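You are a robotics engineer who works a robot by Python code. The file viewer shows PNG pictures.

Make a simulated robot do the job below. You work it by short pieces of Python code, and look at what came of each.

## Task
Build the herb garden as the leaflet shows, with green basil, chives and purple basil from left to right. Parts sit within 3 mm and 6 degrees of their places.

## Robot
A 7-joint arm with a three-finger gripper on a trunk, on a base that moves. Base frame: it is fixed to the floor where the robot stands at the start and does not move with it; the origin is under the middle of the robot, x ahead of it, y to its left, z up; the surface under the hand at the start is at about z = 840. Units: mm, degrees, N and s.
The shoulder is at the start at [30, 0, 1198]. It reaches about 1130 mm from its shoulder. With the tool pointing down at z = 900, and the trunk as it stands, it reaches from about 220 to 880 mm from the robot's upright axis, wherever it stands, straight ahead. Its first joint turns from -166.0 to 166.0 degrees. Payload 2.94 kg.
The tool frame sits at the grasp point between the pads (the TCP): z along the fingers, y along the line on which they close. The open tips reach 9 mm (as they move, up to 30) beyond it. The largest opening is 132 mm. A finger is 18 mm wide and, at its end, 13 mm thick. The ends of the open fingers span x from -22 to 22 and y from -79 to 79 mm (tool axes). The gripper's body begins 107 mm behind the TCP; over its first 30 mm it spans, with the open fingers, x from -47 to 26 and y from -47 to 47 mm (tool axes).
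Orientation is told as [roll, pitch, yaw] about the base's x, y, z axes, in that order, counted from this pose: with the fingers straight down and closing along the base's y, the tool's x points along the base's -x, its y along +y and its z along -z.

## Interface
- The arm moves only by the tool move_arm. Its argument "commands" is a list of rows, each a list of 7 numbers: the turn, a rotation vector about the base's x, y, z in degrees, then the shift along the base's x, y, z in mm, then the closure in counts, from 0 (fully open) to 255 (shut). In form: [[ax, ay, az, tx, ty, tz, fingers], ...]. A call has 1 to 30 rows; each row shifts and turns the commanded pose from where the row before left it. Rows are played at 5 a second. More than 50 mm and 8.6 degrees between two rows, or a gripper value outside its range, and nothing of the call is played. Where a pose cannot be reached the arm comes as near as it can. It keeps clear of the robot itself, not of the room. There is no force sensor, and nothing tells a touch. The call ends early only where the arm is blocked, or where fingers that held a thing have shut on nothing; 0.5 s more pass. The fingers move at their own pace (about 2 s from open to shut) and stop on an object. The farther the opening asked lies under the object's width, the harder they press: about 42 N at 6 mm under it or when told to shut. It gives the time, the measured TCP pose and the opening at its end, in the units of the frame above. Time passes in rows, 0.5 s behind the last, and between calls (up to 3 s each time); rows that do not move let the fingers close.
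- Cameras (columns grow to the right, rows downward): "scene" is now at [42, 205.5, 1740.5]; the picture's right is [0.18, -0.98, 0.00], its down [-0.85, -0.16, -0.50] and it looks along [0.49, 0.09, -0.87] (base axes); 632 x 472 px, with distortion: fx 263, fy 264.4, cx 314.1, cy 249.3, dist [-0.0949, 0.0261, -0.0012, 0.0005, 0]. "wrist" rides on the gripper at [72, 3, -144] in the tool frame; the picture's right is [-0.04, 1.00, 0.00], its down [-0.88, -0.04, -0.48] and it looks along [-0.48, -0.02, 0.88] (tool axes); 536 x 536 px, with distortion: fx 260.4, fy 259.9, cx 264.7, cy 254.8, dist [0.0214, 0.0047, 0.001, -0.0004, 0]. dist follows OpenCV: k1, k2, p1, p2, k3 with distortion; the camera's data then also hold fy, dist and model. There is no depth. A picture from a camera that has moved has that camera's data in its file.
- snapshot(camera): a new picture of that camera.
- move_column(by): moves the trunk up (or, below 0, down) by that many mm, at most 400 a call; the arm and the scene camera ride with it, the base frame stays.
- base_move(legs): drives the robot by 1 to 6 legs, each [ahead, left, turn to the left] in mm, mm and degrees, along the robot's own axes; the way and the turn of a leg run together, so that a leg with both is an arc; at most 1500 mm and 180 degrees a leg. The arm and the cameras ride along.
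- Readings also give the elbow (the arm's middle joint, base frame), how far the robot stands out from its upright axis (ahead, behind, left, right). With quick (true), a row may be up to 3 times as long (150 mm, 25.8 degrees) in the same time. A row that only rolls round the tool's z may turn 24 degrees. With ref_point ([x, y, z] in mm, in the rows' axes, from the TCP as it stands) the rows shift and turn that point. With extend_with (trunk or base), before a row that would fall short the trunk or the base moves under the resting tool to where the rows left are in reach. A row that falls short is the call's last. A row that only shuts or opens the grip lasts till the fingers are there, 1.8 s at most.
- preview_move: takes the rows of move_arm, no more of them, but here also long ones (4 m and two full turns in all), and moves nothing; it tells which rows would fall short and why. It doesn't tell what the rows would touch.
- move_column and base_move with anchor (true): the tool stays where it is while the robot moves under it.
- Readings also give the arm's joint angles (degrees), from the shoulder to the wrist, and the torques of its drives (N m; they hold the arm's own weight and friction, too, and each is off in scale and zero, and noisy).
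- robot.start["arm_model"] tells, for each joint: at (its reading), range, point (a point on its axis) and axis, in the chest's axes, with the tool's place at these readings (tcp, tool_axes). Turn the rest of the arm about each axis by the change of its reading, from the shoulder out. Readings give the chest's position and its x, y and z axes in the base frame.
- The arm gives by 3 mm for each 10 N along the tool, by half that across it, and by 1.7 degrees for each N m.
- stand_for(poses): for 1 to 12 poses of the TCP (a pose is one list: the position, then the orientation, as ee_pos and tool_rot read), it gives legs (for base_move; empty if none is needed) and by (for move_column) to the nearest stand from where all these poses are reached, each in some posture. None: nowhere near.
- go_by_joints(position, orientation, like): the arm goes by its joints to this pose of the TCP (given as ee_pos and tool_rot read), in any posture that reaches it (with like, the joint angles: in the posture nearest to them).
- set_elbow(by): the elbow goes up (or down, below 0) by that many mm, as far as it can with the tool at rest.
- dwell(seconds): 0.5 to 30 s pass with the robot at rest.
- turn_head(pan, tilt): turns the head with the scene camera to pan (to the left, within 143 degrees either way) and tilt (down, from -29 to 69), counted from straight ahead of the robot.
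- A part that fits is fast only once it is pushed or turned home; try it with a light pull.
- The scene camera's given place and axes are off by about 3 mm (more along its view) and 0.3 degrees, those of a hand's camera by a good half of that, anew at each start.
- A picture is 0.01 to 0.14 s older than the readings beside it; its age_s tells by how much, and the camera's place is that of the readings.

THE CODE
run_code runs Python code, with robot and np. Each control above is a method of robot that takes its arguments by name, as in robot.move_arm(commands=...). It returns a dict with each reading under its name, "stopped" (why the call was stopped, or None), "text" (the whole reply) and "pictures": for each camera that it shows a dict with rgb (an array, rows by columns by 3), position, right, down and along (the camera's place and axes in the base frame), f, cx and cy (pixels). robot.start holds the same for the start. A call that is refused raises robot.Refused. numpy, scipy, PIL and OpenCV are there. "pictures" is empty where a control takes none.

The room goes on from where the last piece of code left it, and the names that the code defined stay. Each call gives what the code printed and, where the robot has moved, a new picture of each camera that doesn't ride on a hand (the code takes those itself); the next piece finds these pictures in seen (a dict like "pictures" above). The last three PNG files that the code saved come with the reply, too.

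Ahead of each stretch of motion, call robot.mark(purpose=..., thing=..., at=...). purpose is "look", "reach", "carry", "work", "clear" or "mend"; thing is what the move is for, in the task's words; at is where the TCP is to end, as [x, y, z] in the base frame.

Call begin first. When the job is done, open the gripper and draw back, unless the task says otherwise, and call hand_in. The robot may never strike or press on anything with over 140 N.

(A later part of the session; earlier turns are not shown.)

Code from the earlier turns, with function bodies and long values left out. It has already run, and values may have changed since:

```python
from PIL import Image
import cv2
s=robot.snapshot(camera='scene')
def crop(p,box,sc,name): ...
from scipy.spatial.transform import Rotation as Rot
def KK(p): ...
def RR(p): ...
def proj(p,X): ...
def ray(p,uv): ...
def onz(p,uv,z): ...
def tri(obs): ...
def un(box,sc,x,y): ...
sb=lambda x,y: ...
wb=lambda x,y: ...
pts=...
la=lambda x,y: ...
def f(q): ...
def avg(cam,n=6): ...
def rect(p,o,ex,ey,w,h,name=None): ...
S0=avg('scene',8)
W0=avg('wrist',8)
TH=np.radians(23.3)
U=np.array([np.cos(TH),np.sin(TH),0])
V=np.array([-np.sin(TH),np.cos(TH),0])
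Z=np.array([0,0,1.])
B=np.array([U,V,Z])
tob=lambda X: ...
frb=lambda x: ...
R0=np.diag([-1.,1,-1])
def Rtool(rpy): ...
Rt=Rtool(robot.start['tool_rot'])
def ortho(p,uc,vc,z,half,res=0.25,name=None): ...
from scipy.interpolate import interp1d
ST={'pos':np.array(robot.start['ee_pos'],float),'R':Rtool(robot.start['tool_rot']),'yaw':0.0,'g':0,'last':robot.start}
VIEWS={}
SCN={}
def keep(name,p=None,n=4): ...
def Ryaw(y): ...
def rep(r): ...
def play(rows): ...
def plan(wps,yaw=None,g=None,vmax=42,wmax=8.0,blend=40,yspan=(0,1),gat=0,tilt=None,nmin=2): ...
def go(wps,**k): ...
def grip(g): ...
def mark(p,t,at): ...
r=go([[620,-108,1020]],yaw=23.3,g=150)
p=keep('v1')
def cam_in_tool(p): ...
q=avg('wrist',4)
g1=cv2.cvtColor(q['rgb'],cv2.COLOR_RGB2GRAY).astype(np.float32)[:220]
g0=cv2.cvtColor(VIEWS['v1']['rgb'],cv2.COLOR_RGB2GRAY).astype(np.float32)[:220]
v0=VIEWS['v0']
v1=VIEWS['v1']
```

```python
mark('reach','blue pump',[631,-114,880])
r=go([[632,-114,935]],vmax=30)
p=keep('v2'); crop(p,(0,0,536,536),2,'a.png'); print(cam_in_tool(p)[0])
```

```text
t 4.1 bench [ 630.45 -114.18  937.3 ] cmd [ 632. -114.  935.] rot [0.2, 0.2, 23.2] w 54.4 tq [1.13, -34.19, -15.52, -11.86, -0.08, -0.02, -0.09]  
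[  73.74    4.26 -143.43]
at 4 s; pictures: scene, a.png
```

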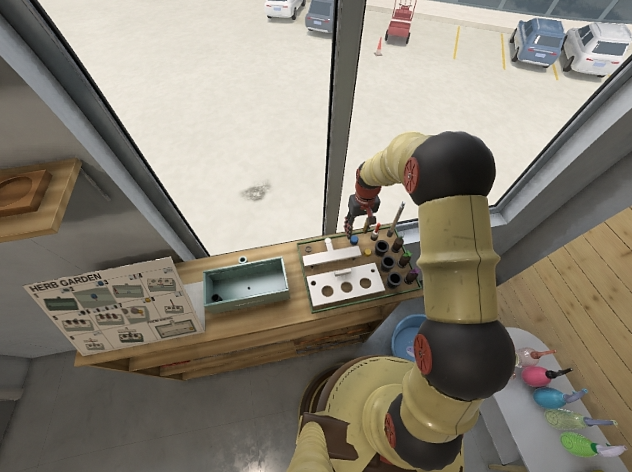

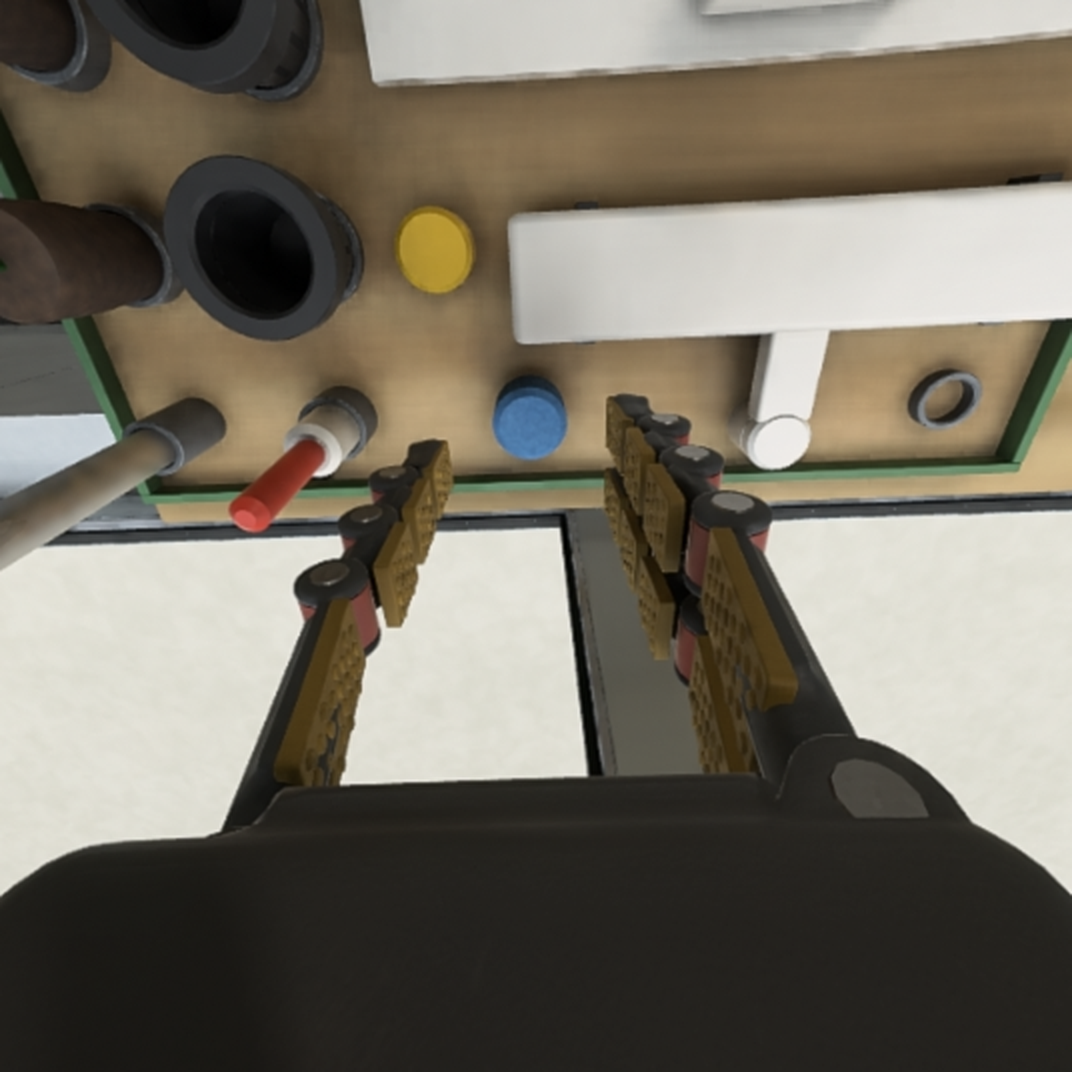

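```python
for k,p in VIEWS.items():
    c,Rc=cam_in_tool(p); print(k,c,np.round(Rc*1000,1).tolist())
C0,RC0=cam_in_tool(VIEWS['v0'])
def tool_from_cam(p):
    Rt=RR(p).T@RC0; return p['position']-Rt@C0, Rot.from_matrix(Rt@R0).as_euler('xyz',degrees=True)
for k,p in VIEWS.items(): t,e=tool_from_cam(p); print(k,tob(t),e,tob(p['ee']),p['rot'])
q=avg('wrist',4); t,e=tool_from_cam(q); print(tob(t),e)
print(np.abs(q['rgb'].astype(float)-VIEWS['v2']['rgb']).mean())
for k,p in SCN.items(): print(k,p['position'],p['along']*1000,p['right']*1000)
v2=VIEWS['v2']
for k,a_,b_,c_ in [('lidFR',(409,352),(415,161),(373,82)),('blue',(515,445),(522,396),(530,423)),('yellow',(450,397),(455,273),(435,251)),('red',(423,519),(335,449),(248,514)),('pot1',(392,430),(333,272),(254,247)),('ring',(703,357),(831,380),(950,400)),('cap',(626,411),(705,410),(779,442)),('trayFL',(755,375),(889,431),(1019,470)),('lampNR',(473,373),(506,246),(508,214)),('lampFR',(495,416),(511,337),(515,344))]:
    X,e=tri([(v0,wb(*a_)),(v1,wb(*b_)),(v2,wb(*c_))]); print(k,tob(X),e, tob(tri([(v1,wb(*b_)),(v2,wb(*c_))])[0]))
```

```text
v0 [  71.85    3.15 -143.68] [[-43.1, 999.1, 0.4], [-878.1, -37.7, -476.9], [-476.5, -20.9, 879.0]]
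v1 [  71.97    2.53 -142.89] [[-43.6, 999.0, 1.1], [-877.9, -37.8, -477.3], [-476.8, -21.8, 878.7]]
v2 [  73.74    4.26 -143.43] [[-43.2, 999.1, -0.9], [-877.6, -38.3, -477.8], [-477.4, -19.9, 878.5]]
v0 [ 540.53  -55.75 1180.  ] [-0.1  0.1  0. ] [ 540.53  -55.75 1180.  ] [-0.1  0.1  0. ]
v1 [ 617.49 -109.28 1021.14] [ 0.15 -0.03 23.27] [ 617.54 -108.51 1021.9 ] [ 0.2  0.  23.3]
v2 [ 628.71 -112.91  937.13] [ 0.27  0.14 23.2 ] [ 630.45 -114.18  937.3 ] [ 0.2  0.2 23.2]
[ 628.71 -112.91  937.13] [ 0.27  0.14 23.2 ]
5.087475402836564
v0 [  42.   205.5 1740.5] [ 489.8   88.7 -867.3] [ 180.4 -983.6    1.3]
v1 [  43.9  205.4 1740.5] [ 488.9   88.7 -867.8] [ 180.4 -983.6    1.1]
v2 [  44.9  205.7 1740.4] [ 488.4   88.6 -868.1] [ 180.4 -983.6    1.1]
lidFR [ 515.16 -158.7   865.53] [array([0.4, 0.1]), array([ 0.2, -1.6]), array([-1. ,  1.6])] [ 517.27 -156.    878.1 ]
blue [ 628.17 -113.38  873.92] [array([0.3, 0.4]), array([ 0.4, -1.1]), array([-1. ,  0.5])] [ 635.42 -113.64  852.26]
yellow [ 563.39 -144.58  872.35] [array([0.6, 0.2]), array([ 0.1, -1.4]), array([-1.3,  1. ])] [ 563.02 -141.89  888.32]
red [ 632.37 -201.25  936.84] [array([ 0.3, -0.1]), array([-0.7, -0.3]), array([0.2, 0.4])] [ 632.   -200.53  937.71]
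pot1 [ 559.94 -195.83  900.68] [array([ 0.1, -0.6]), array([ 1.1, -0.4]), array([-2.6,  2. ])] [ 560.12 -202.14  884.1 ]
ring [631.56  67.65 858.66] [array([0.1, 0.6]), array([ 0.9, -1. ]), array([-1. ,  0.1])] [630.26  63.62 864.62]
cap [640.19 -10.37 877.74] [array([0.1, 0.1]), array([ 0.3, -0.8]), array([-0.5,  0.7])] [640.48 -10.18 877.34]
trayFL [662.43 102.31 867.26] [array([0.2, 0.1]), array([-0.7, -0.3]), array([0.7, 0.2])] [664.92 107.02 861.85]
lampNR [ 553.1  -117.34  871.4 ] [array([-0.1,  0. ]), array([ 0.7, -0.6]), array([-0.7,  1. ])] [ 553.02 -116.56  896.72]
lampFR [ 596.79 -117.89  869.53] [array([0.4, 0.3]), array([ 0.4, -0.9]), array([-1.1,  0.2])] [ 596.32 -117.53  874.41]
at 4 s; pictures: none, as the robot has not moved
```

```python
from scipy.ndimage import map_coordinates, gaussian_filter1d
g1=cv2.cvtColor(q['rgb'],cv2.COLOR_RGB2GRAY); g0=cv2.cvtColor(VIEWS['v2']['rgb'],cv2.COLOR_RGB2GRAY)
c=cv2.goodFeaturesToTrack(g0[:200],30,0.05,10); c1,_,_=cv2.calcOpticalFlowPyrLK(g0,g1,c,None); print('shift',np.median(c1-c,0),g0.mean(),g1.mean())
PAR={}; PRI={}; CUR={}; OBS={}; INH=set()
def par(n,v,s=None):
    PAR[n]=float(v); PRI[n]=(float(v),s or 30.)
AX=['x','y','z','a','b','c']
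for i,a_ in enumerate(AX): par('he.'+a_,0,1.5 if i<3 else .17); par('sc.'+a_,0,[3,3,5][i] if i<3 else .3)
CT=np.array([72.2,3.1,-143.7]); RCT=Rot.from_matrix([cam_in_tool(p)[1] for p in VIEWS.values()]).mean().as_matrix(); C0,RC0=CT,RCT
def rv(x): return cv2.Rodrigues(np.radians(np.array(x,float)))[0]
def reg(name):
    p=VIEWS[name]; t,e=tool_from_cam(p); p['t0']=tob((t+p['ee'])/2); p['R0']=B@Rot.from_matrix([Rtool(e),Rtool(p['rot'])]).mean().as_matrix()
    for i,a_ in enumerate(AX): par(name+'.'+a_,0,.55 if i<3 else .06)
for k in VIEWS: reg(k)
def g6(P,n): return np.array([P[n+'.'+a_] for a_ in AX])
def toolpose(P,name):
    p=VIEWS[name]; d=g6(P,name); return p['t0']+d[:3], rv(d[3:])@p['R0']
def campose(P,name,inhand=False):
    if name.startswith('S:'):
        p=SCN[name[2:]]; d=g6(P,'sc')
        if 'RR' not in p: p['RR']=RR(p)@B.T
        R=p['RR']; c=tob(p['position'])+d[:3]@R; R=rv(d[3:])@R
        if inhand: t,Rt=toolpose(P,name[2:]); return p,(c-t)@Rt,R@Rt
        return p,c,R
    h=g6(P,'he'); c=CT+h[:3]; R=rv(h[3:])@RCT
    if inhand: return VIEWS[name],c,R
    t,Rt=toolpose(P,name); return VIEWS[name],t+Rt@c,R@Rt.T
def pj(P,name,X,inhand=False):
    p,c0,R=campose(P,name,inhand); c=(np.asarray(X,float)-c0)@R.T
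    zz=np.maximum(c[...,2],1e-3); x=c[...,0]/zz; y=c[...,1]/zz; k1,k2,p1,p2,k3=p['dist']; r2=x*x+y*y; g=1+k1*r2+k2*r2**2
    return np.stack([p['f']*(x*g+2*p1*x*y+p2*(r2+2*x*x))+p['cx'],p['fy']*(y*g+p1*(r2+2*y*y)+2*p2*x*y)+p['cy']],-1)
def bray(name,uv,inhand=False):
    p,c,R=campose(PAR,name,inhand); return c,(ray(p,uv)@RR(p).T)@R
def hit(name,uv,val,ax=2,inhand=False):
    c,d=bray(name,uv,inhand); return c+d*(val-c[ax])/d[ax]
def btri(obs):
    A=np.zeros((3,3)); b=np.zeros(3)
    for n,uv in obs: c,d=bray(n,uv); M=np.eye(3)-np.outer(d,d); A+=M; b+=M@c
    X=np.linalg.solve(A,b); return X,np.array([pj(PAR,n,X)-uv for n,uv in obs]).round(1).tolist()
def img(name): return (SCN[name[2:]] if name.startswith('S:') else VIEWS[name])['rgb']
def ev(P,x): return P[x] if isinstance(x,str) else (x(P) if callable(x) else x)
def circle(n,u,v,z,r,inhand=False):
    a=[]
    for k,x in zip('uvzr',(u,v,z,r)):
        if isinstance(x,(str,)) or callable(x): a.append(x)
        elif isinstance(x,tuple): par(n+'.'+k,*x); a.append(n+'.'+k)
        else: par(n+'.'+k,x); a.append(n+'.'+k)
    def f(P,t):
        u,v,z,r=[ev(P,x) for x in a]; t=np.radians(t); return np.stack([u+r*np.cos(t),v+r*np.sin(t),z+0*t],-1)
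    CUR[n]=(f,(0,360)); (INH.add if inhand else INH.discard)(n)
def seg(n,fa,fb,inhand=False):
    def f(P,t): a=np.array(fa(P),float); b=np.array(fb(P),float); return a+(b-a)*np.asarray(t)[:,None]
    CUR[n]=(f,(0,1)); (INH.add if inhand else INH.discard)(n)
def loc(P,n,du,dv,z):
    a=np.radians(P[n+'.yaw']); return np.array([P[n+'.u']+du*np.cos(a)-dv*np.sin(a),P[n+'.v']+du*np.sin(a)+dv*np.cos(a),z])
def box(n,u,v,z,hu,hv,yaw=0,frame=None):
    fr=frame or n
    if not frame:
        for k,x in zip(['u','v','yaw'],(u,v,yaw)): par(n+'.'+k,x)
    zn=z if isinstance(z,str) else n+'.z'
    if not isinstance(z,str): par(zn,z)
    par(n+'.hu',hu); par(n+'.hv',hv)
    c=lambda su,sv:(lambda P:loc(P,fr,su*P[n+'.hu'],sv*P[n+'.hv'],P[zn]))
    seg(n+'N',c(-1,1),c(-1,-1)); seg(n+'F',c(1,1),c(1,-1)); seg(n+'L',c(-1,1),c(1,1)); seg(n+'R',c(-1,-1),c(1,-1))
def meas(view,cn,rng=None,w=2.5,thr=4,step=2.5,sig=None):
    f,full=CUR[cn]; ih=cn in INH; rng=rng or [full]; rng=[rng] if np.isscalar(rng[0]) else rng; ts=[]
    for a,b in rng:
        t=np.linspace(a,b,400); x=pj(PAR,view,f(PAR,t),ih); x=np.clip(x,-50,700); s_=np.r_[0,np.cumsum(np.linalg.norm(np.diff(x,axis=0),axis=1)+1e-9)]
        ts.append(np.interp(np.linspace(0,s_[-1],int(np.clip(s_[-1]/step,4,60))),s_,t))
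    t=np.concatenate(ts); x=pj(PAR,view,f(PAR,t),ih); d=pj(PAR,view,f(PAR,t+1e-4),ih)-x; nn=np.c_[d[:,1],-d[:,0]]; nn/=np.linalg.norm(nn,axis=1)[:,None]+1e-15
    im=img(view).astype(float); H,Wd=im.shape[:2]; ok=(x[:,0]>4)&(x[:,1]>4)&(x[:,0]<Wd-5)&(x[:,1]<H-5); t,x,nn=t[ok],x[ok],nn[ok]
    o=np.arange(-w-2,w+2.01,.1); g=x[:,None]+o[None,:,None]*nn[:,None]; tg=np.c_[-nn[:,1],nn[:,0]][:,None]
    if len(t)==0: OBS.pop((view,cn),None); return
    pr=np.mean([np.stack([map_coordinates(im[...,c],[(g+k*tg)[...,1],(g+k*tg)[...,0]],order=3,mode='nearest') for c in range(3)],-1) for k in(-.6,.6)],0)
    gm=np.linalg.norm(gaussian_filter1d(pr,5,axis=1,order=1),axis=-1)*10/np.sqrt(3); m=np.abs(o)<=w+1e-6; gm=gm[:,m]; o=o[m]; j=gm.argmax(1)
    ok=(j>0)&(j<len(o)-1)&(gm.max(1)>thr)
    if ok.sum()<2: OBS.pop((view,cn),None); return
    OBS[(view,cn)]=dict(t=t[ok],x=(x+o[j][:,None]*nn)[ok],n=nn[ok],rng=rng,w=w,thr=thr,sig=sig or .25*max(1,np.sqrt(ok.sum()/8)),sig0=sig)
def remeas(keys=None,w=None):
    for k in list(keys or OBS):
        if k in OBS and OBS[k].get('rng'): o=OBS[k]; meas(*k,rng=o['rng'],w=w or o['w'],thr=o['thr'],sig=o['sig0'])
def res1(P,k):
    o=OBS[k]; return ((pj(P,k[0],CUR[k[1]][0](P,o['t']),k[1] in INH)-o['x'])*o['n']).sum(1)
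class Spy(dict):
    def __getitem__(s,k): s.used.add(k); return dict.__getitem__(s,k)
EXTRA={}; SD={}; COV={}
def solve(it=6):
    fs=[(lambda P,k=k:res1(P,k),OBS[k]['sig'],True) for k in OBS]+[(f,1,False) for f in EXTRA.values()]; dep=[]
    for f,_,_ in fs: s_=Spy(PAR); s_.used=set(); f(s_); dep.append(sorted(s_.used))
    names=sorted(set(sum(dep,[]))); ix={n:i for i,n in enumerate(names)}
    for i in range(it):
        Hh=np.diag([1/PRI[n][1]**2 for n in names]); g=np.array([(PAR[n]-PRI[n][0])/PRI[n][1]**2 for n in names])
        for (f,sg,rob),dp in zip(fs,dep):
            r=np.atleast_1d(f(PAR)); J=np.empty((len(r),len(dp)))
            for j,n in enumerate(dp): PAR[n]+=1e-4; J[:,j]=(f(PAR)-r)/1e-4; PAR[n]-=1e-4
            wt=(1/(1+(r/max(.4,2.5/2**i))**2) if rob else np.ones(len(r)))/sg**2; I=[ix[n] for n in dp]; Hh[np.ix_(I,I)]+=J.T@(J*wt[:,None]); g[I]+=J.T@(r*wt)
        dx=np.linalg.solve(Hh,-g)
        for n in names: PAR[n]+=dx[ix[n]]
    C=np.linalg.inv(Hh); SD.update(zip(names,np.sqrt(np.diag(C)))); COV.update(C=C,ix=ix)
def show(*pre):
    for p_ in pre: print(p_,' '.join('%s=%.2f(%.2f)'%(n[len(p_)+1:],PAR[n],SD.get(n,-1)) for n in PAR if n.startswith(p_+'.')))
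def stats(view=None): print('; '.join('%s/%s n%d %.2f'%(k[0],k[1],len(OBS[k]['t']),np.median(np.abs(res1(PAR,k)))) for k in OBS if view is None or k[0]==view))
def over(view,bx,sc,name,curves=None,gamma=1,dots=True):
    im=img(view); im=(255*(im/255.)**gamma).astype(np.uint8); im=Image.fromarray(im).crop(bx); im=np.array(im.resize((int(im.width*sc),int(im.height*sc)),Image.BICUBIC))
    T=lambda x:np.clip(((x-np.array(bx[:2])+.5)*sc-.5)*16,-1e6,1e6).astype(np.int32)
    for cn in (curves if curves is not None else [k[1] for k in OBS if k[0]==view]):
        f,full=CUR[cn]; cv2.polylines(im,[T(pj(PAR,view,f(PAR,np.linspace(*full,80)),cn in INH))],False,(0,255,255) if cn not in INH else (255,255,0),1,cv2.LINE_AA,4)
        if dots and (view,cn) in OBS:
            for x in T(OBS[(view,cn)]['x']): cv2.circle(im,tuple(int(a) for a in x),24,(255,0,255),-1,cv2.LINE_AA,4)
    Image.fromarray(im).save(name)
def zoom(view,bx,sc,name,gamma=1): over(view,bx,sc,name,[],gamma)
def oview(view,uc,vc,z,hu,hv,res,name,gamma=1):
    uu=uc+hu-np.arange(int(2*hu/res))*res; vv=vc+hv-np.arange(int(2*hv/res))*res
    G=np.stack(np.broadcast_arrays(uu[:,None],vv[None,:],z),-1); m=pj(PAR,view,G).astype(np.float32)
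    im=cv2.remap(img(view),m[...,0],m[...,1],cv2.INTER_CUBIC); im=(255*(im/255.)**gamma).astype(np.uint8)
    if name: Image.fromarray(im).save(name)
    return im
def point(n,obs,sig=.5):
    X,_=btri(obs)
    for k,x in zip('uvz',X): par(n+'.'+k,x)
    seg(n,lambda P:[P[n+'.u'],P[n+'.v'],P[n+'.z']],lambda P:[P[n+'.u'],P[n+'.v'],P[n+'.z']])
    for v_,uv in obs: OBS[(v_,n)]=dict(t=np.zeros(2),x=np.array([uv,uv],float),n=np.eye(2),sig=sig,rng=None)
for k,a_,b_,c_ in [('lidFR',(409,352),(415,161),(373,82)),('blue',(515,445),(522,396),(530,423)),('yellow',(450,397),(455,273),(435,251)),('red',(423,519),(335,449),(248,514)),('ring',(703,357),(831,380),(950,400)),('cap',(626,411),(705,410),(779,442)),('trayFL',(755,375),(889,431),(1019,470)),('lampNR',(473,373),(506,246),(508,214)),('lampFR',(495,416),(511,337),(515,344))]:
    point('p'+k,[('v0',wb(*a_)),('v1',wb(*b_)),('v2',wb(*c_))])
for k,a_,b_ in [('lidFL',(705,197),(983,123)),('h',(408,309),(447,73))]: point('p'+k,[('v0',wb(*a_)),('v1',wb(*b_))])
solve(); show('he','v0','v1','v2',*sorted({k[1] for k in OBS}))
for k in ['lidNL','lidNR','lidFR','lidFL','lampNR','lampFR','lampFL']: print(k,hit('v0',wb(*pts[k][1]),866))
for uv in [(594,136),(507,186),(426,232),(667,166),(408,309)]: print(hit('v0',wb(*uv),866))
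```

```text
shift [[-0.01 -0.08]] 111.08327648139897 116.27502993428381
he x=0.41(1.33) y=0.58(1.33) z=0.00(1.48) a=-0.01(0.13) b=-0.10(0.13) c=-0.01(0.17)
v0 x=0.23(0.50) y=0.09(0.50) z=0.02(0.53) a=0.01(0.06) b=-0.02(0.06) c=0.00(0.06)
v1 x=-0.40(0.39) y=-0.08(0.40) z=0.03(0.48) a=0.00(0.06) b=0.01(0.06) c=-0.02(0.05)
v2 x=0.17(0.42) y=-0.02(0.42) z=-0.05(0.51) a=-0.01(0.06) b=0.00(0.06) c=0.02(0.05)
pblue u=629.11(2.26) v=-112.41(1.45) z=871.40(6.07)
pcap u=641.05(1.59) v=-8.45(1.65) z=875.25(2.91)
ph u=485.33(1.67) v=-137.95(1.66) z=871.44(4.03)
plampFR u=597.39(1.74) v=-116.94(1.48) z=867.27(6.31)
plampNR u=552.95(1.43) v=-116.65(1.47) z=870.66(4.53)
plidFL u=515.03(1.55) v=102.14(1.78) z=868.85(2.67)
plidFR u=515.22(1.58) v=-157.40(1.68) z=867.00(3.66)
pred u=629.23(1.97) v=-196.81(2.14) z=943.56(3.33)
pring u=632.02(1.51) v=69.44(1.83) z=857.93(2.58)
ptrayFL u=663.60(1.59) v=104.49(1.88) z=864.94(2.42)
pyellow u=563.37(1.45) v=-143.42(1.72) z=872.38(5.43)
lidNL [403.47 103.05 866.  ]
lidNR [ 403.47 -157.91  866.  ]
lidFR [ 515.11 -157.34  866.  ]
lidFL [515.31 102.95 866.  ]
lampNR [ 554.48 -116.61  866.  ]
lampFR [ 597.33 -117.34  866.  ]
lampFL [599.01 102.81 866.  ]
[444.75  42.31 866.  ]
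[444.39 -27.2  866.  ]
[444.03 -97.1  866.  ]
[484.46  83.52 866.  ]
[ 485.34 -139.55  866.  ]
at 4 s; pictures: none, as the robot has not moved
```

```python
for k in list(OBS):
    if k[1] not in('pred',): del OBS[k]
box('lid',459.3,-27.3,866,56,130.4); box('lamp',576.5,-7.2,868,22,110)
def child(n,fr,du,dv,z,r,s=30):
    par(n+'.du',du,s); par(n+'.dv',dv,s)
    circle(n,lambda P:loc(P,fr,P[n+'.du'],P[n+'.dv'],0)[0],lambda P:loc(P,fr,P[n+'.du'],P[n+'.dv'],0)[1],z,r)
for n,du,dv,r_ in [('hA',-15,70,21),('hB',-15,0,21),('hC',-15,-70,21),('hF',25.5,111,9.5),('hG',26,-112,7)]: child(n,'lid',du,dv,'lid.z',r_)
circle('pump',629.1,-112.4,871.4,15); circle('cap',563.4,-143.4,872,15); circle('lcap',641,-8.45,875,13)
for n,uv in [('pot1',(392,430)),('pot2',(345,357)),('pot3',(293,272))]:
    X=hit('v0',wb(*uv),893); print(X); circle(n,X[0],X[1],893,25.5); circle(n+'i',n+'.u',n+'.v',n+'.z',18)
allc=['lidN','lidF','lidL','lidR','lampN','lampF','lampL','lampR','hA','hB','hC','hF','hG','pump','cap','lcap','pot1','pot2','pot3','pot1i','pot2i','pot3i']
over('v0',(70,0,400,290),3.5,'a.png',allc); over('v2',(0,0,420,280),3,'b.png',allc); over('S:v0',(295,195,430,320),8,'c.png',allc)
```

```text
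[ 562.7  -198.03  893.  ]
[ 493.94 -198.09  893.  ]
[ 425.94 -196.19  893.  ]
at 4 s; pictures: a.png, b.png, c.png
```

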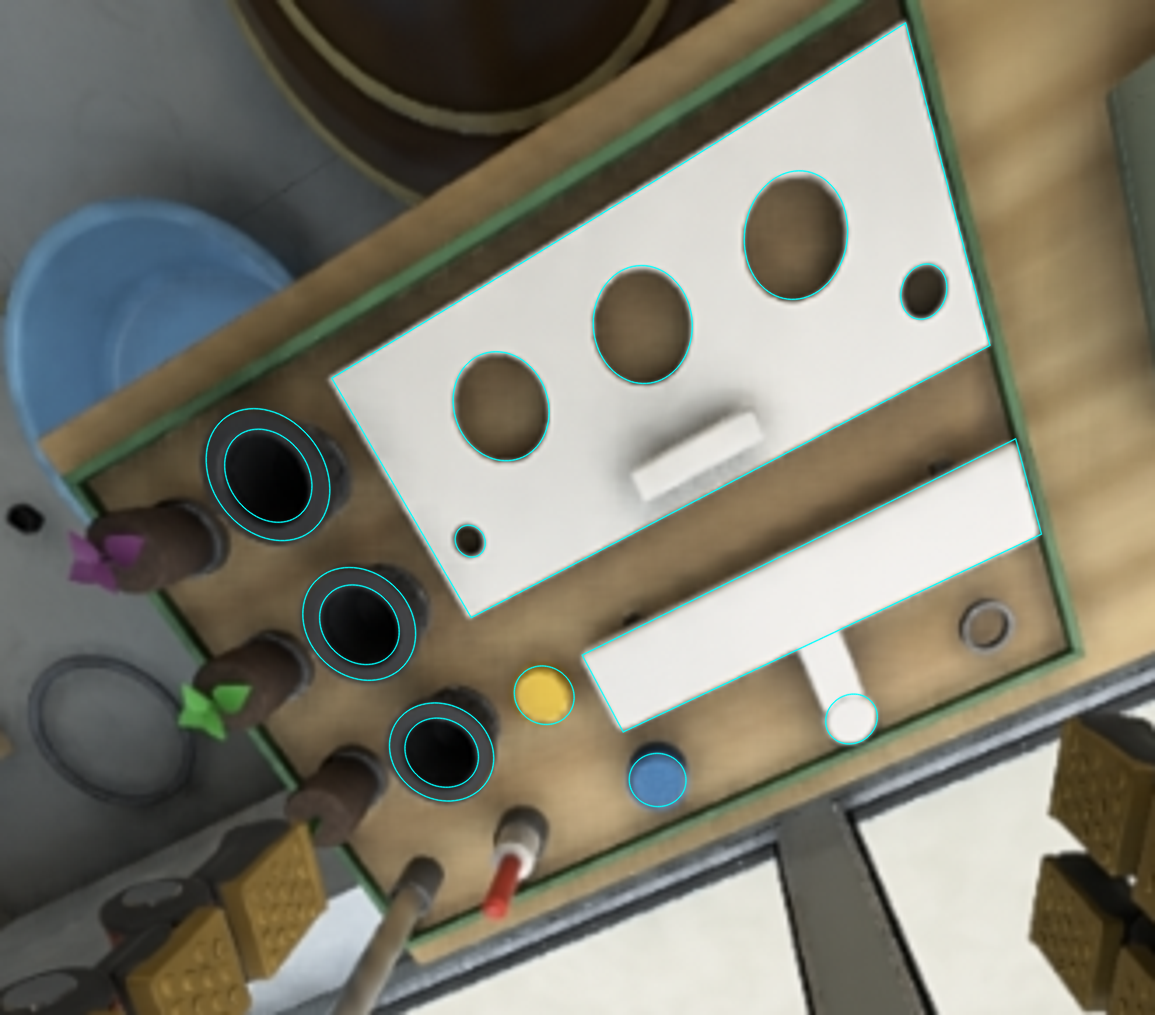

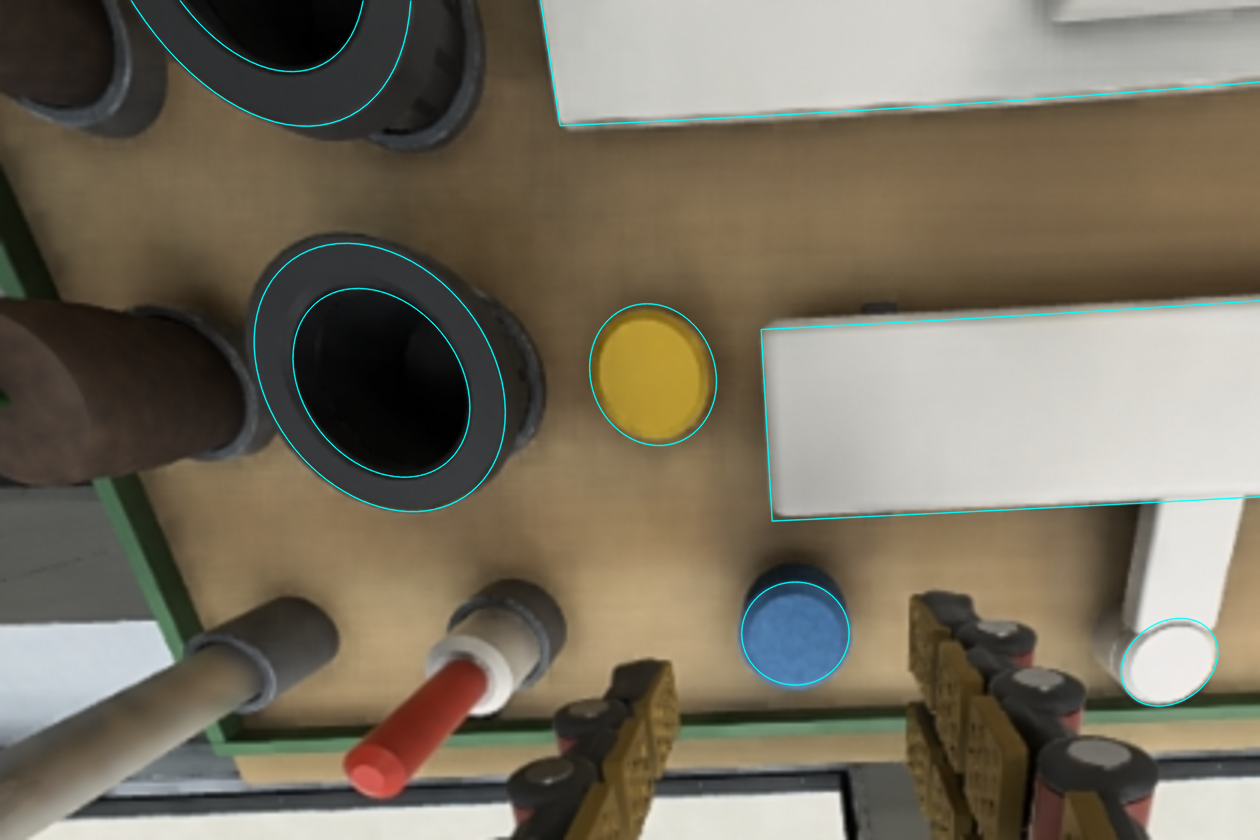

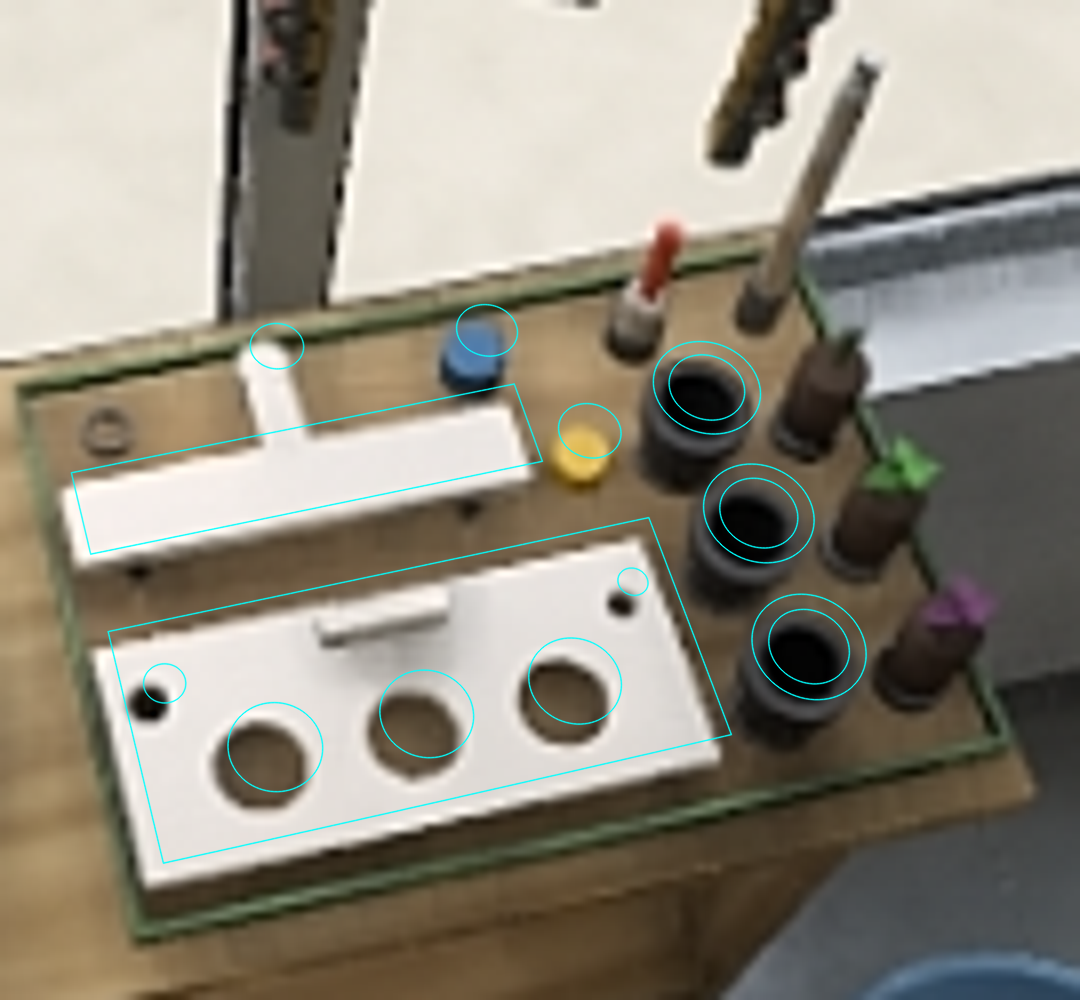

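```python
# per-picture scene pose noise
_cp=campose
def campose(P,name,inhand=False):
    if name.startswith('S:'):
        p=SCN[name[2:]]
        if name+'.x' not in PAR:
            for i,a_ in enumerate(AX): par(name+'.'+a_,0,.4 if i<3 else .03)
        d=g6(P,'sc')+g6(P,name)
        if 'RR' not in p: p['RR']=RR(p)@B.T
        R=p['RR']; c=tob(p['position'])+d[:3]@R; R=rv(d[3:])@R
        if inhand: t,Rt=toolpose(P,name[2:]); return p,(c-t)@Rt,R@Rt
        return p,c,R
    return _cp(P,name,inhand)
def pobs(view,n,fn,uv,sig=.5,inhand=False):
    seg(n,fn,fn,inhand); campose(PAR,view); OBS[(view,n)]=dict(t=np.zeros(2),x=np.array([uv,uv],float),n=np.eye(2),sig=sig,rng=None)
for k,su,sv in [('lidNL',-1,1),('lidNR',-1,-1),('lidFR',1,-1),('lidFL',1,1)]:
    pobs('S:v0','c'+k,lambda P,su=su,sv=sv:loc(P,'lid',su*P['lid.hu'],sv*P['lid.hv'],P['lid.z']),sb(*pts[k][0]),.7)
for v_ in ['v0','v1','v2']:
    for c in ['lidN','lidL','lidR','lampN','lampL','lampR']: meas(v_,c,(.06,.94),w=3.5)
    meas(v_,'lampF',[(.04,.4),(.6,.96)],w=3.5)
    if v_=='v0': meas(v_,'lidF',(.04,.96))
    meas(v_,'pump',(-95,95)); meas(v_,'cap'); meas(v_,'lcap',(-60,110))
    for n in ['pot1','pot2','pot3']:
        if n=='pot3' and v_!='v0': continue
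        meas(v_,n,(185,355),w=3.5); meas(v_,n+'i',thr=2,w=3.5)
for c in ['hA','hB','hC','hF','hG']: meas('v0',c)
solve(); remeas(w=2); solve()
for c in ['lidF','lidL','lidR']: meas('S:v0',c,(.06,.94),w=1.5)
for c in ['pot1i','pot2i','pot3i']: meas('S:v0',c,w=1.2)
meas('S:v0','lampF',[(.04,.4),(.6,.96)],w=1.5); meas('S:v0','pump',(-110,60),w=1.5); meas('S:v0','cap',(-120,60),w=1.5)
solve(); show('he','sc','v0','v1','v2','lid','lamp','pump','cap','lcap','pot1','pot1i','pot2','pot3','hA','hB','hC','hF','hG','pred'); stats()
zoom('v2',(190,175,340,260),8,'a.png',.8); over('v1',(0,0,536,280),2.4,'b.png'); over('S:v2',(325,190,405,265),12,'c.png',allc)
```

```text
he x=1.28(1.24) y=0.50(1.23) z=-0.17(1.43) a=-0.07(0.11) b=-0.11(0.10) c=-0.09(0.14)
sc x=1.69(2.50) y=-1.19(2.50) z=4.18(2.74) a=-0.34(0.16) b=-0.22(0.16) c=0.27(0.16)
v0 x=0.07(0.48) y=0.32(0.49) z=0.14(0.49) a=0.04(0.06) b=-0.01(0.06) c=-0.02(0.04)
v1 x=-0.20(0.37) y=-0.12(0.37) z=-0.02(0.35) a=-0.01(0.05) b=-0.02(0.06) c=-0.03(0.04)
v2 x=0.09(0.39) y=-0.13(0.39) z=-0.09(0.45) a=-0.02(0.06) b=0.02(0.06) c=0.05(0.04)
lid u=457.45(1.31) v=-26.63(1.33) yaw=-0.05(0.16) z=865.37(1.86) hu=56.38(0.19) hv=131.41(0.40)
lamp u=574.20(1.26) v=-7.38(1.27) yaw=-0.40(0.15) z=871.76(1.83) hu=21.97(0.08) hv=109.78(0.33)
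pump u=629.95(1.34) v=-112.76(1.32) z=867.71(2.16) r=15.74(0.14)
cap u=562.12(1.29) v=-143.18(1.37) z=871.81(2.17) r=13.28(0.10)
lcap u=640.45(1.29) v=-7.91(1.28) z=872.99(1.86) r=12.90(0.15)
pot1 u=560.57(1.32) v=-196.77(1.43) z=895.91(1.83) r=26.29(0.13)
pot1i r=17.62(0.09)
pot2 u=493.09(1.35) v=-197.60(1.44) z=894.75(1.79) r=25.60(0.11)
pot3 u=425.34(1.40) v=-196.10(1.53) z=895.13(2.12) r=26.30(0.23)
hA du=-13.79(0.20) dv=69.93(0.28) r=20.86(0.14)
hB du=-13.73(0.20) dv=0.08(0.21) r=20.82(0.14)
hC du=-13.86(0.23) dv=-69.80(0.31) r=20.85(0.15)
hF du=26.08(0.23) dv=112.11(0.38) r=9.26(0.13)
hG du=25.91(0.25) dv=-112.22(0.42) r=6.87(0.14)
pred u=627.74(1.78) v=-196.46(1.97) z=944.32(3.02)
v0/pred n2 0.25; v1/pred n2 0.22; v2/pred n2 0.19; S:v0/clidNL n2 0.22; S:v0/clidNR n2 0.31; S:v0/clidFR n2 0.13; S:v0/clidFL n2 0.12; v0/lidN n60 0.02; v0/lidL n33 0.01; v0/lidR n27 0.08; v0/lampN n48 0.21; v0/lampL n9 0.01; v0/lampR n8 0.21; v0/lampF n37 0.09; v0/lidF n60 0.01; v0/pump n10 0.08; v0/cap n19 0.20; v0/lcap n8 0.08; v0/pot1 n16 0.09; v0/pot1i n25 0.18; v0/pot2 n19 0.10; v0/pot2i n29 0.34; v0/pot3 n21 0.29; v0/pot3i n31 0.14; v1/lidL n20 0.01; v1/lidR n27 0.06; v1/lampN n60 0.09; v1/lampL n17 0.11; v1/lampR n16 0.11; v1/lampF n59 0.13; v1/pump n17 0.12; v1/cap n31 0.24; v1/lcap n11 0.05; v1/pot1 n34 0.13; v1/pot1i n50 0.20; v1/pot2 n41 0.10; v1/pot2i n46 0.69; v2/lidR n10 0.05; v2/lampN n53 0.08; v2/lampR n23 0.13; v2/lampF n81 0.10; v2/pump n23 0.10; v2/cap n45 0.57; v2/lcap n17 0.13; v2/pot1 n51 0.27; v2/pot1i n52 0.17; v2/pot2 n25 0.25; v2/pot2i n17 0.14; v0/hA n41 0.09; v0/hB n38 0.09; v0/hC n36 0.10; v0/hF n17 0.09; v0/hG n10 0.04; S:v0/lidF n24 0.12; S:v0/lidL n10 0.04; S:v0/lidR n10 0.06; S:v0/pot1i n9 0.10; S:v0/pot2i n12 0.09; S:v0/pot3i n12 0.07; S:v0/lampF n16 0.07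; S:v0/pump n4 0.26; S:v0/cap n4 0.27
at 4 s; pictures: a.png, b.png, c.png
```

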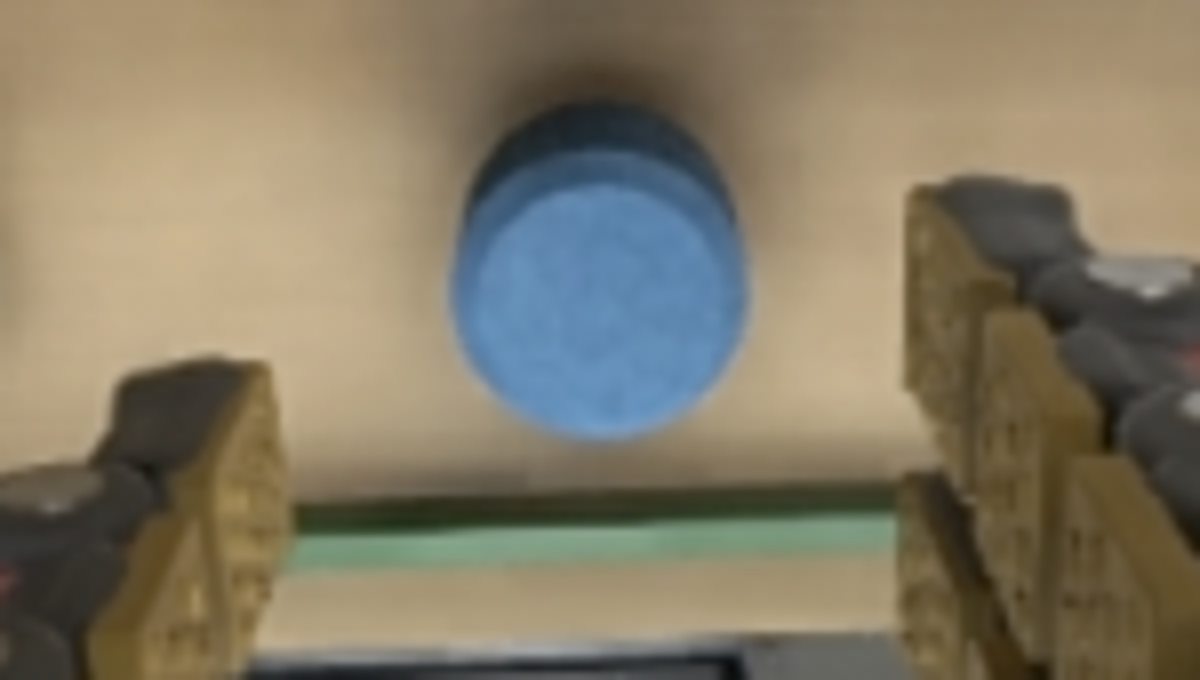

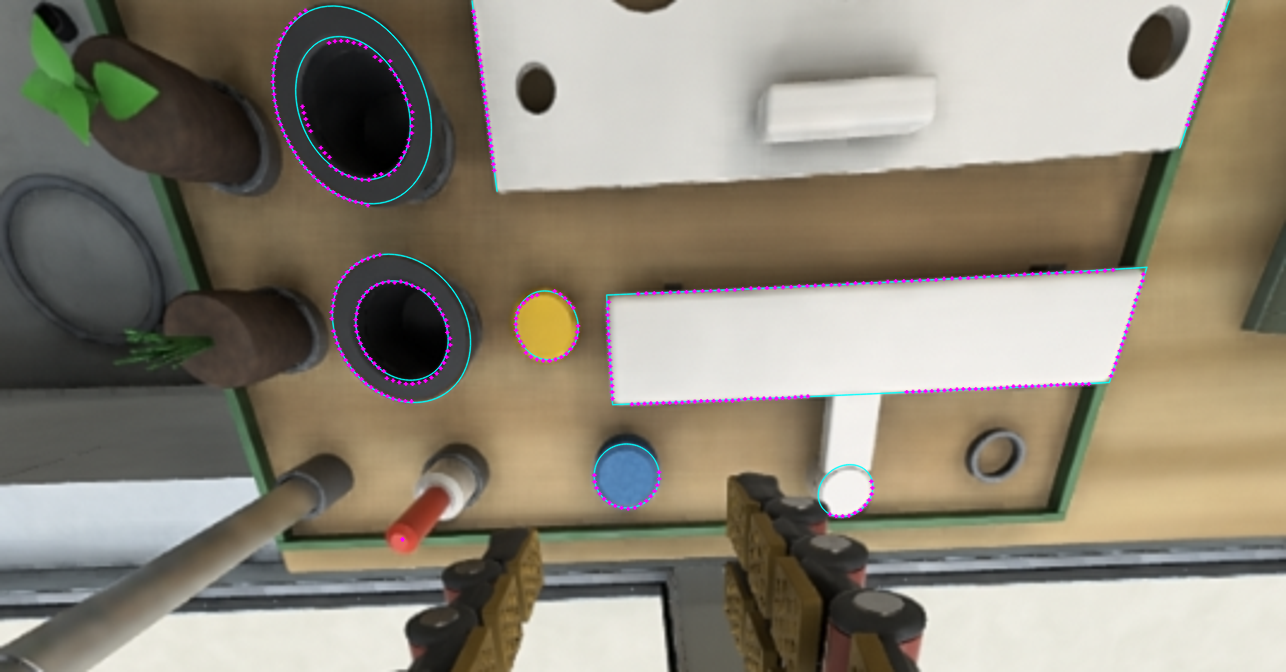

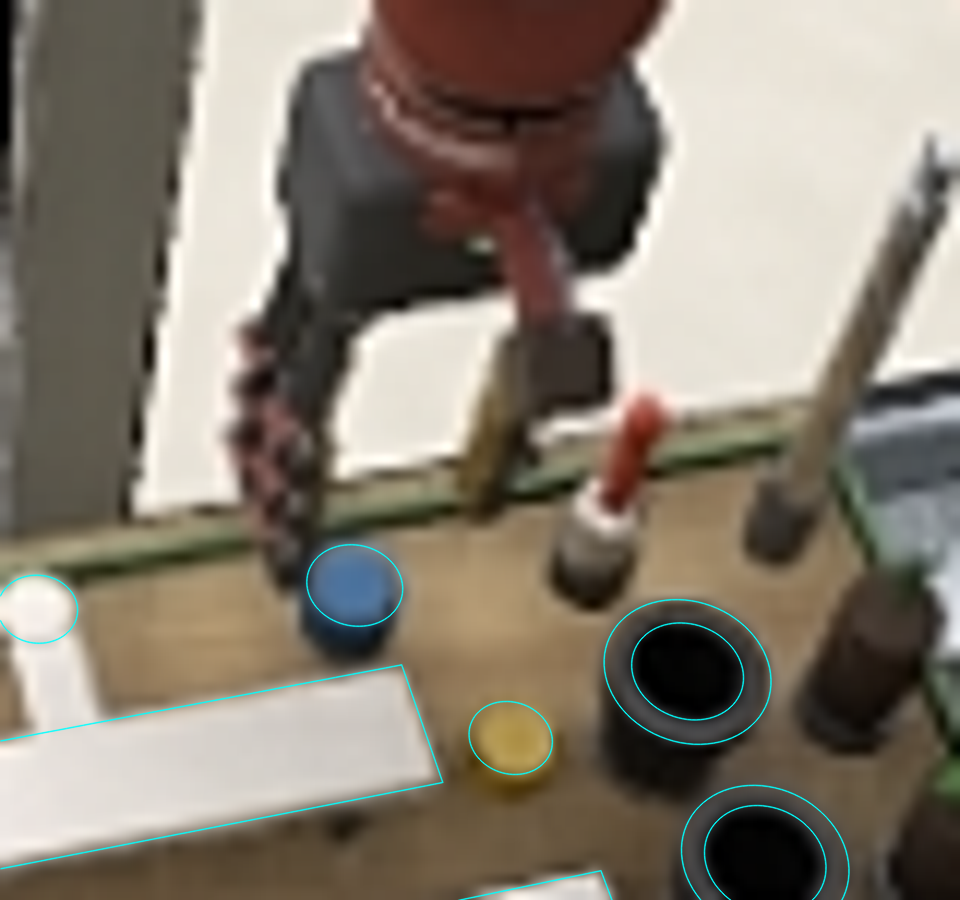

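```python
zz=lambda x,y:un((190,175),8,x,y)
for uv in [(908,188),(905,388),(903,478),(268,362),(293,530)]:
    print([hit('v2',zz(*uv),z,2,True) for z in (24,27,30)])
print('pump foot',hit('v2',zz(598,100),PAR['pump.u']-15.6,0),'chamfer',hit('v2',zz(598,149),PAR['pump.u']-15.6,0))
print('float holder foot',btri([('v2',wb(345,413)),('S:v0',sb(896,236))]))
for k in ['tankFR','tankNR','peg','poletop','redtop','green','purple','trayFL','trayNR']: print(k,btri([('S:v0',sb(*pts[k][0])),('v0',wb(*pts[k][1]))]))
print('tank foot',btri([('S:v0',sb(476,541)),('v0',wb(775,50))]))
print('tray floor corner',btri([('v1',wb(873,424)),('v2',wb(997,456)),('v0',wb(745,370))]))
zoom('S:v2',(195,245,300,320),11,'a.png',.8); zoom('v0',(380,0,536,130),7,'b.png',.8)
```

```text
[array([23.84, 26.97, 24.  ]), array([22.95, 27.39, 27.  ]), array([22.07, 27.81, 30.  ])]
[array([ 6.31, 27.19, 24.  ]), array([ 5.11, 27.61, 27.  ]), array([ 3.91, 28.03, 30.  ])]
[array([-2.15, 27.23, 24.  ]), array([-3.5 , 27.66, 27.  ]), array([-4.86, 28.08, 30.  ])]
[array([ 11.1 , -27.19,  24.  ]), array([  9.99, -27.74,  27.  ]), array([  8.87, -28.29,  30.  ])]
[array([ -4.8 , -26.88,  24.  ]), array([ -6.2 , -27.42,  27.  ]), array([ -7.6 , -27.97,  30.  ])]
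pump foot [ 614.35 -112.06  844.03] chamfer [ 614.35 -112.15  865.02]
float holder foot (array([ 623.84, -194.21,  859.  ]), [[-1.1, -0.0], [-0.2, 0.0]])
tankFR (array([581.82, 175.82, 923.86]), [[-0.2, -0.2], [-0.6, -0.4]])
tankNR (array([453.75, 176.17, 925.46]), [[0.0, 0.0], [0.1, 0.0]])
peg (array([519.18, 315.52, 854.61]), [[0.0, 0.0], [0.0, 0.0]])
poletop (array([ 630.53, -267.28, 1043.51]), [[0.1, -0.2], [0.2, -0.7]])
redtop (array([ 627.32, -195.01,  946.42]), [[-0.0, 0.0], [-0.1, 0.0]])
green (array([ 493.88, -265.01,  923.62]), [[-0.1, 0.1], [-0.3, 0.2]])
purple (array([ 424.44, -261.83,  925.89]), [[-0.1, 0.0], [-0.2, 0.1]])
trayFL (array([667.6 , 109.09, 850.07]), [[-0.2, -0.2], [-0.5, -0.4]])
trayNR (array([ 382.55, -294.45,  855.49]), [[0.1, -0.0], [0.1, -0.1]])
tank foot (array([453.03, 177.52, 844.85]), [[-0.1, -0.1], [-0.4, -0.1]])
tray floor corner (array([659.62, 101.71, 855.64]), [[-0.5, -1.0], [0.5, -0.1], [0.4, 0.6]])
at 4 s; pictures: a.png, b.png
```

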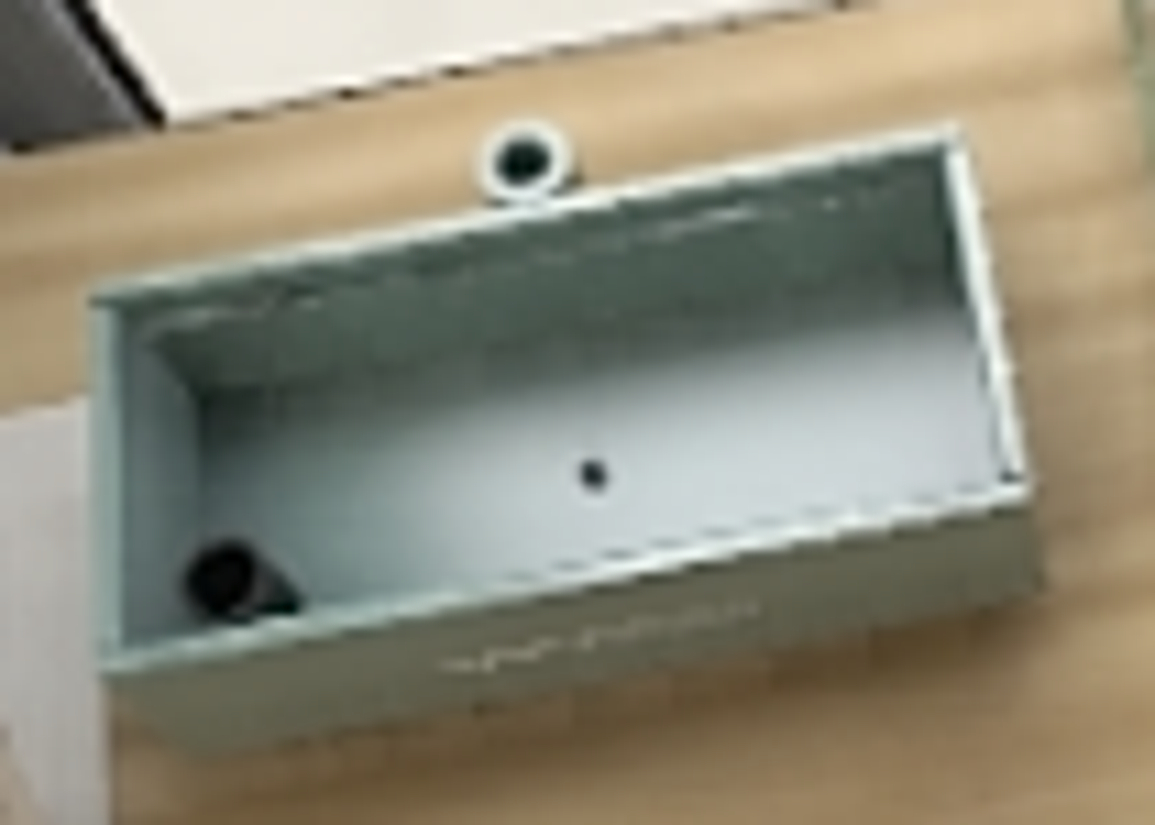

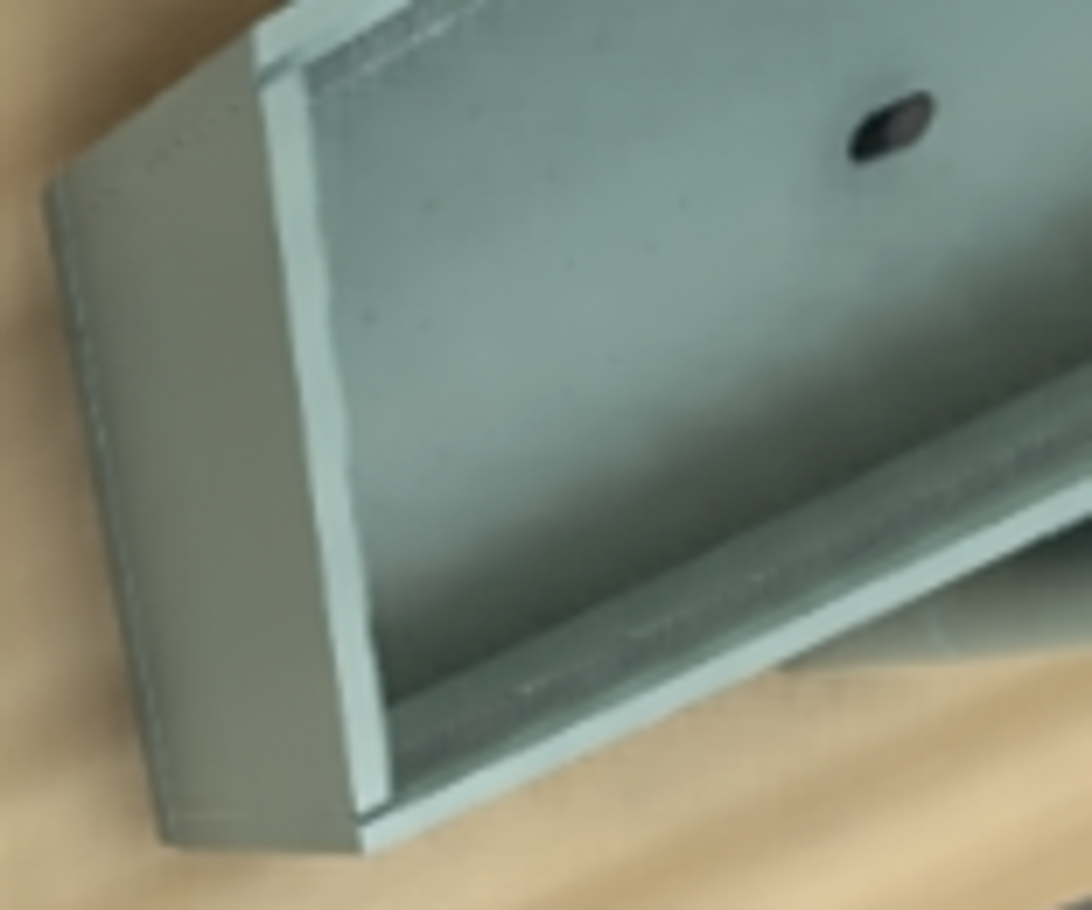

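```python
G=lambda w:int(round(255*(1-w/132.)))
def sync(view):
    t,R=toolpose(PAR,view); print('sync',t-tob(ST['pos']),'tilt',Rot.from_matrix(B.T@R@ST['R'].T).as_rotvec(degrees=True)@B.T); ST['pos']=frb(t)
sync('v2')
mark('reach','blue pump',[630,-112.6,879])
go([[630,-112.6,879]],vmax=25)
grip(G(24))
def view(n):
    keep(n); reg(n); t,R=toolpose(PAR,n); print(n,'tool',t,'cmd',tob(ST['pos']))
view('v3'); zoom('v3',(0,0,536,400),2,'a.png'); zoom('v3',(200,180,340,300),8,'b.png')
```

```text
sync [-2.19  0.35  2.1 ] tilt [ 0.21  0.2  -0.05]
t 5.2 bench [ 630.77 -113.45  879.5 ] cmd [ 630.  -112.6  879. ] rot [0.2, 0.2, 23.2] w 54.4 tq [1.02, -34.53, -14.87, -11.76, -0.04, -0.06, 0.0]  
t 6.8 bench [ 629.43 -113.53  879.9 ] cmd [ 630.  -112.6  879. ] rot [0.1, 0.3, 23.2] w 31.0 tq [1.13, -35.09, -14.27, -11.49, -0.08, 0.19, -0.09]  
v3 tool [ 629.22 -114.06  879.63] cmd [ 630.  -112.6  879. ]
at 7 s; pictures: scene, a.png, b.png
```

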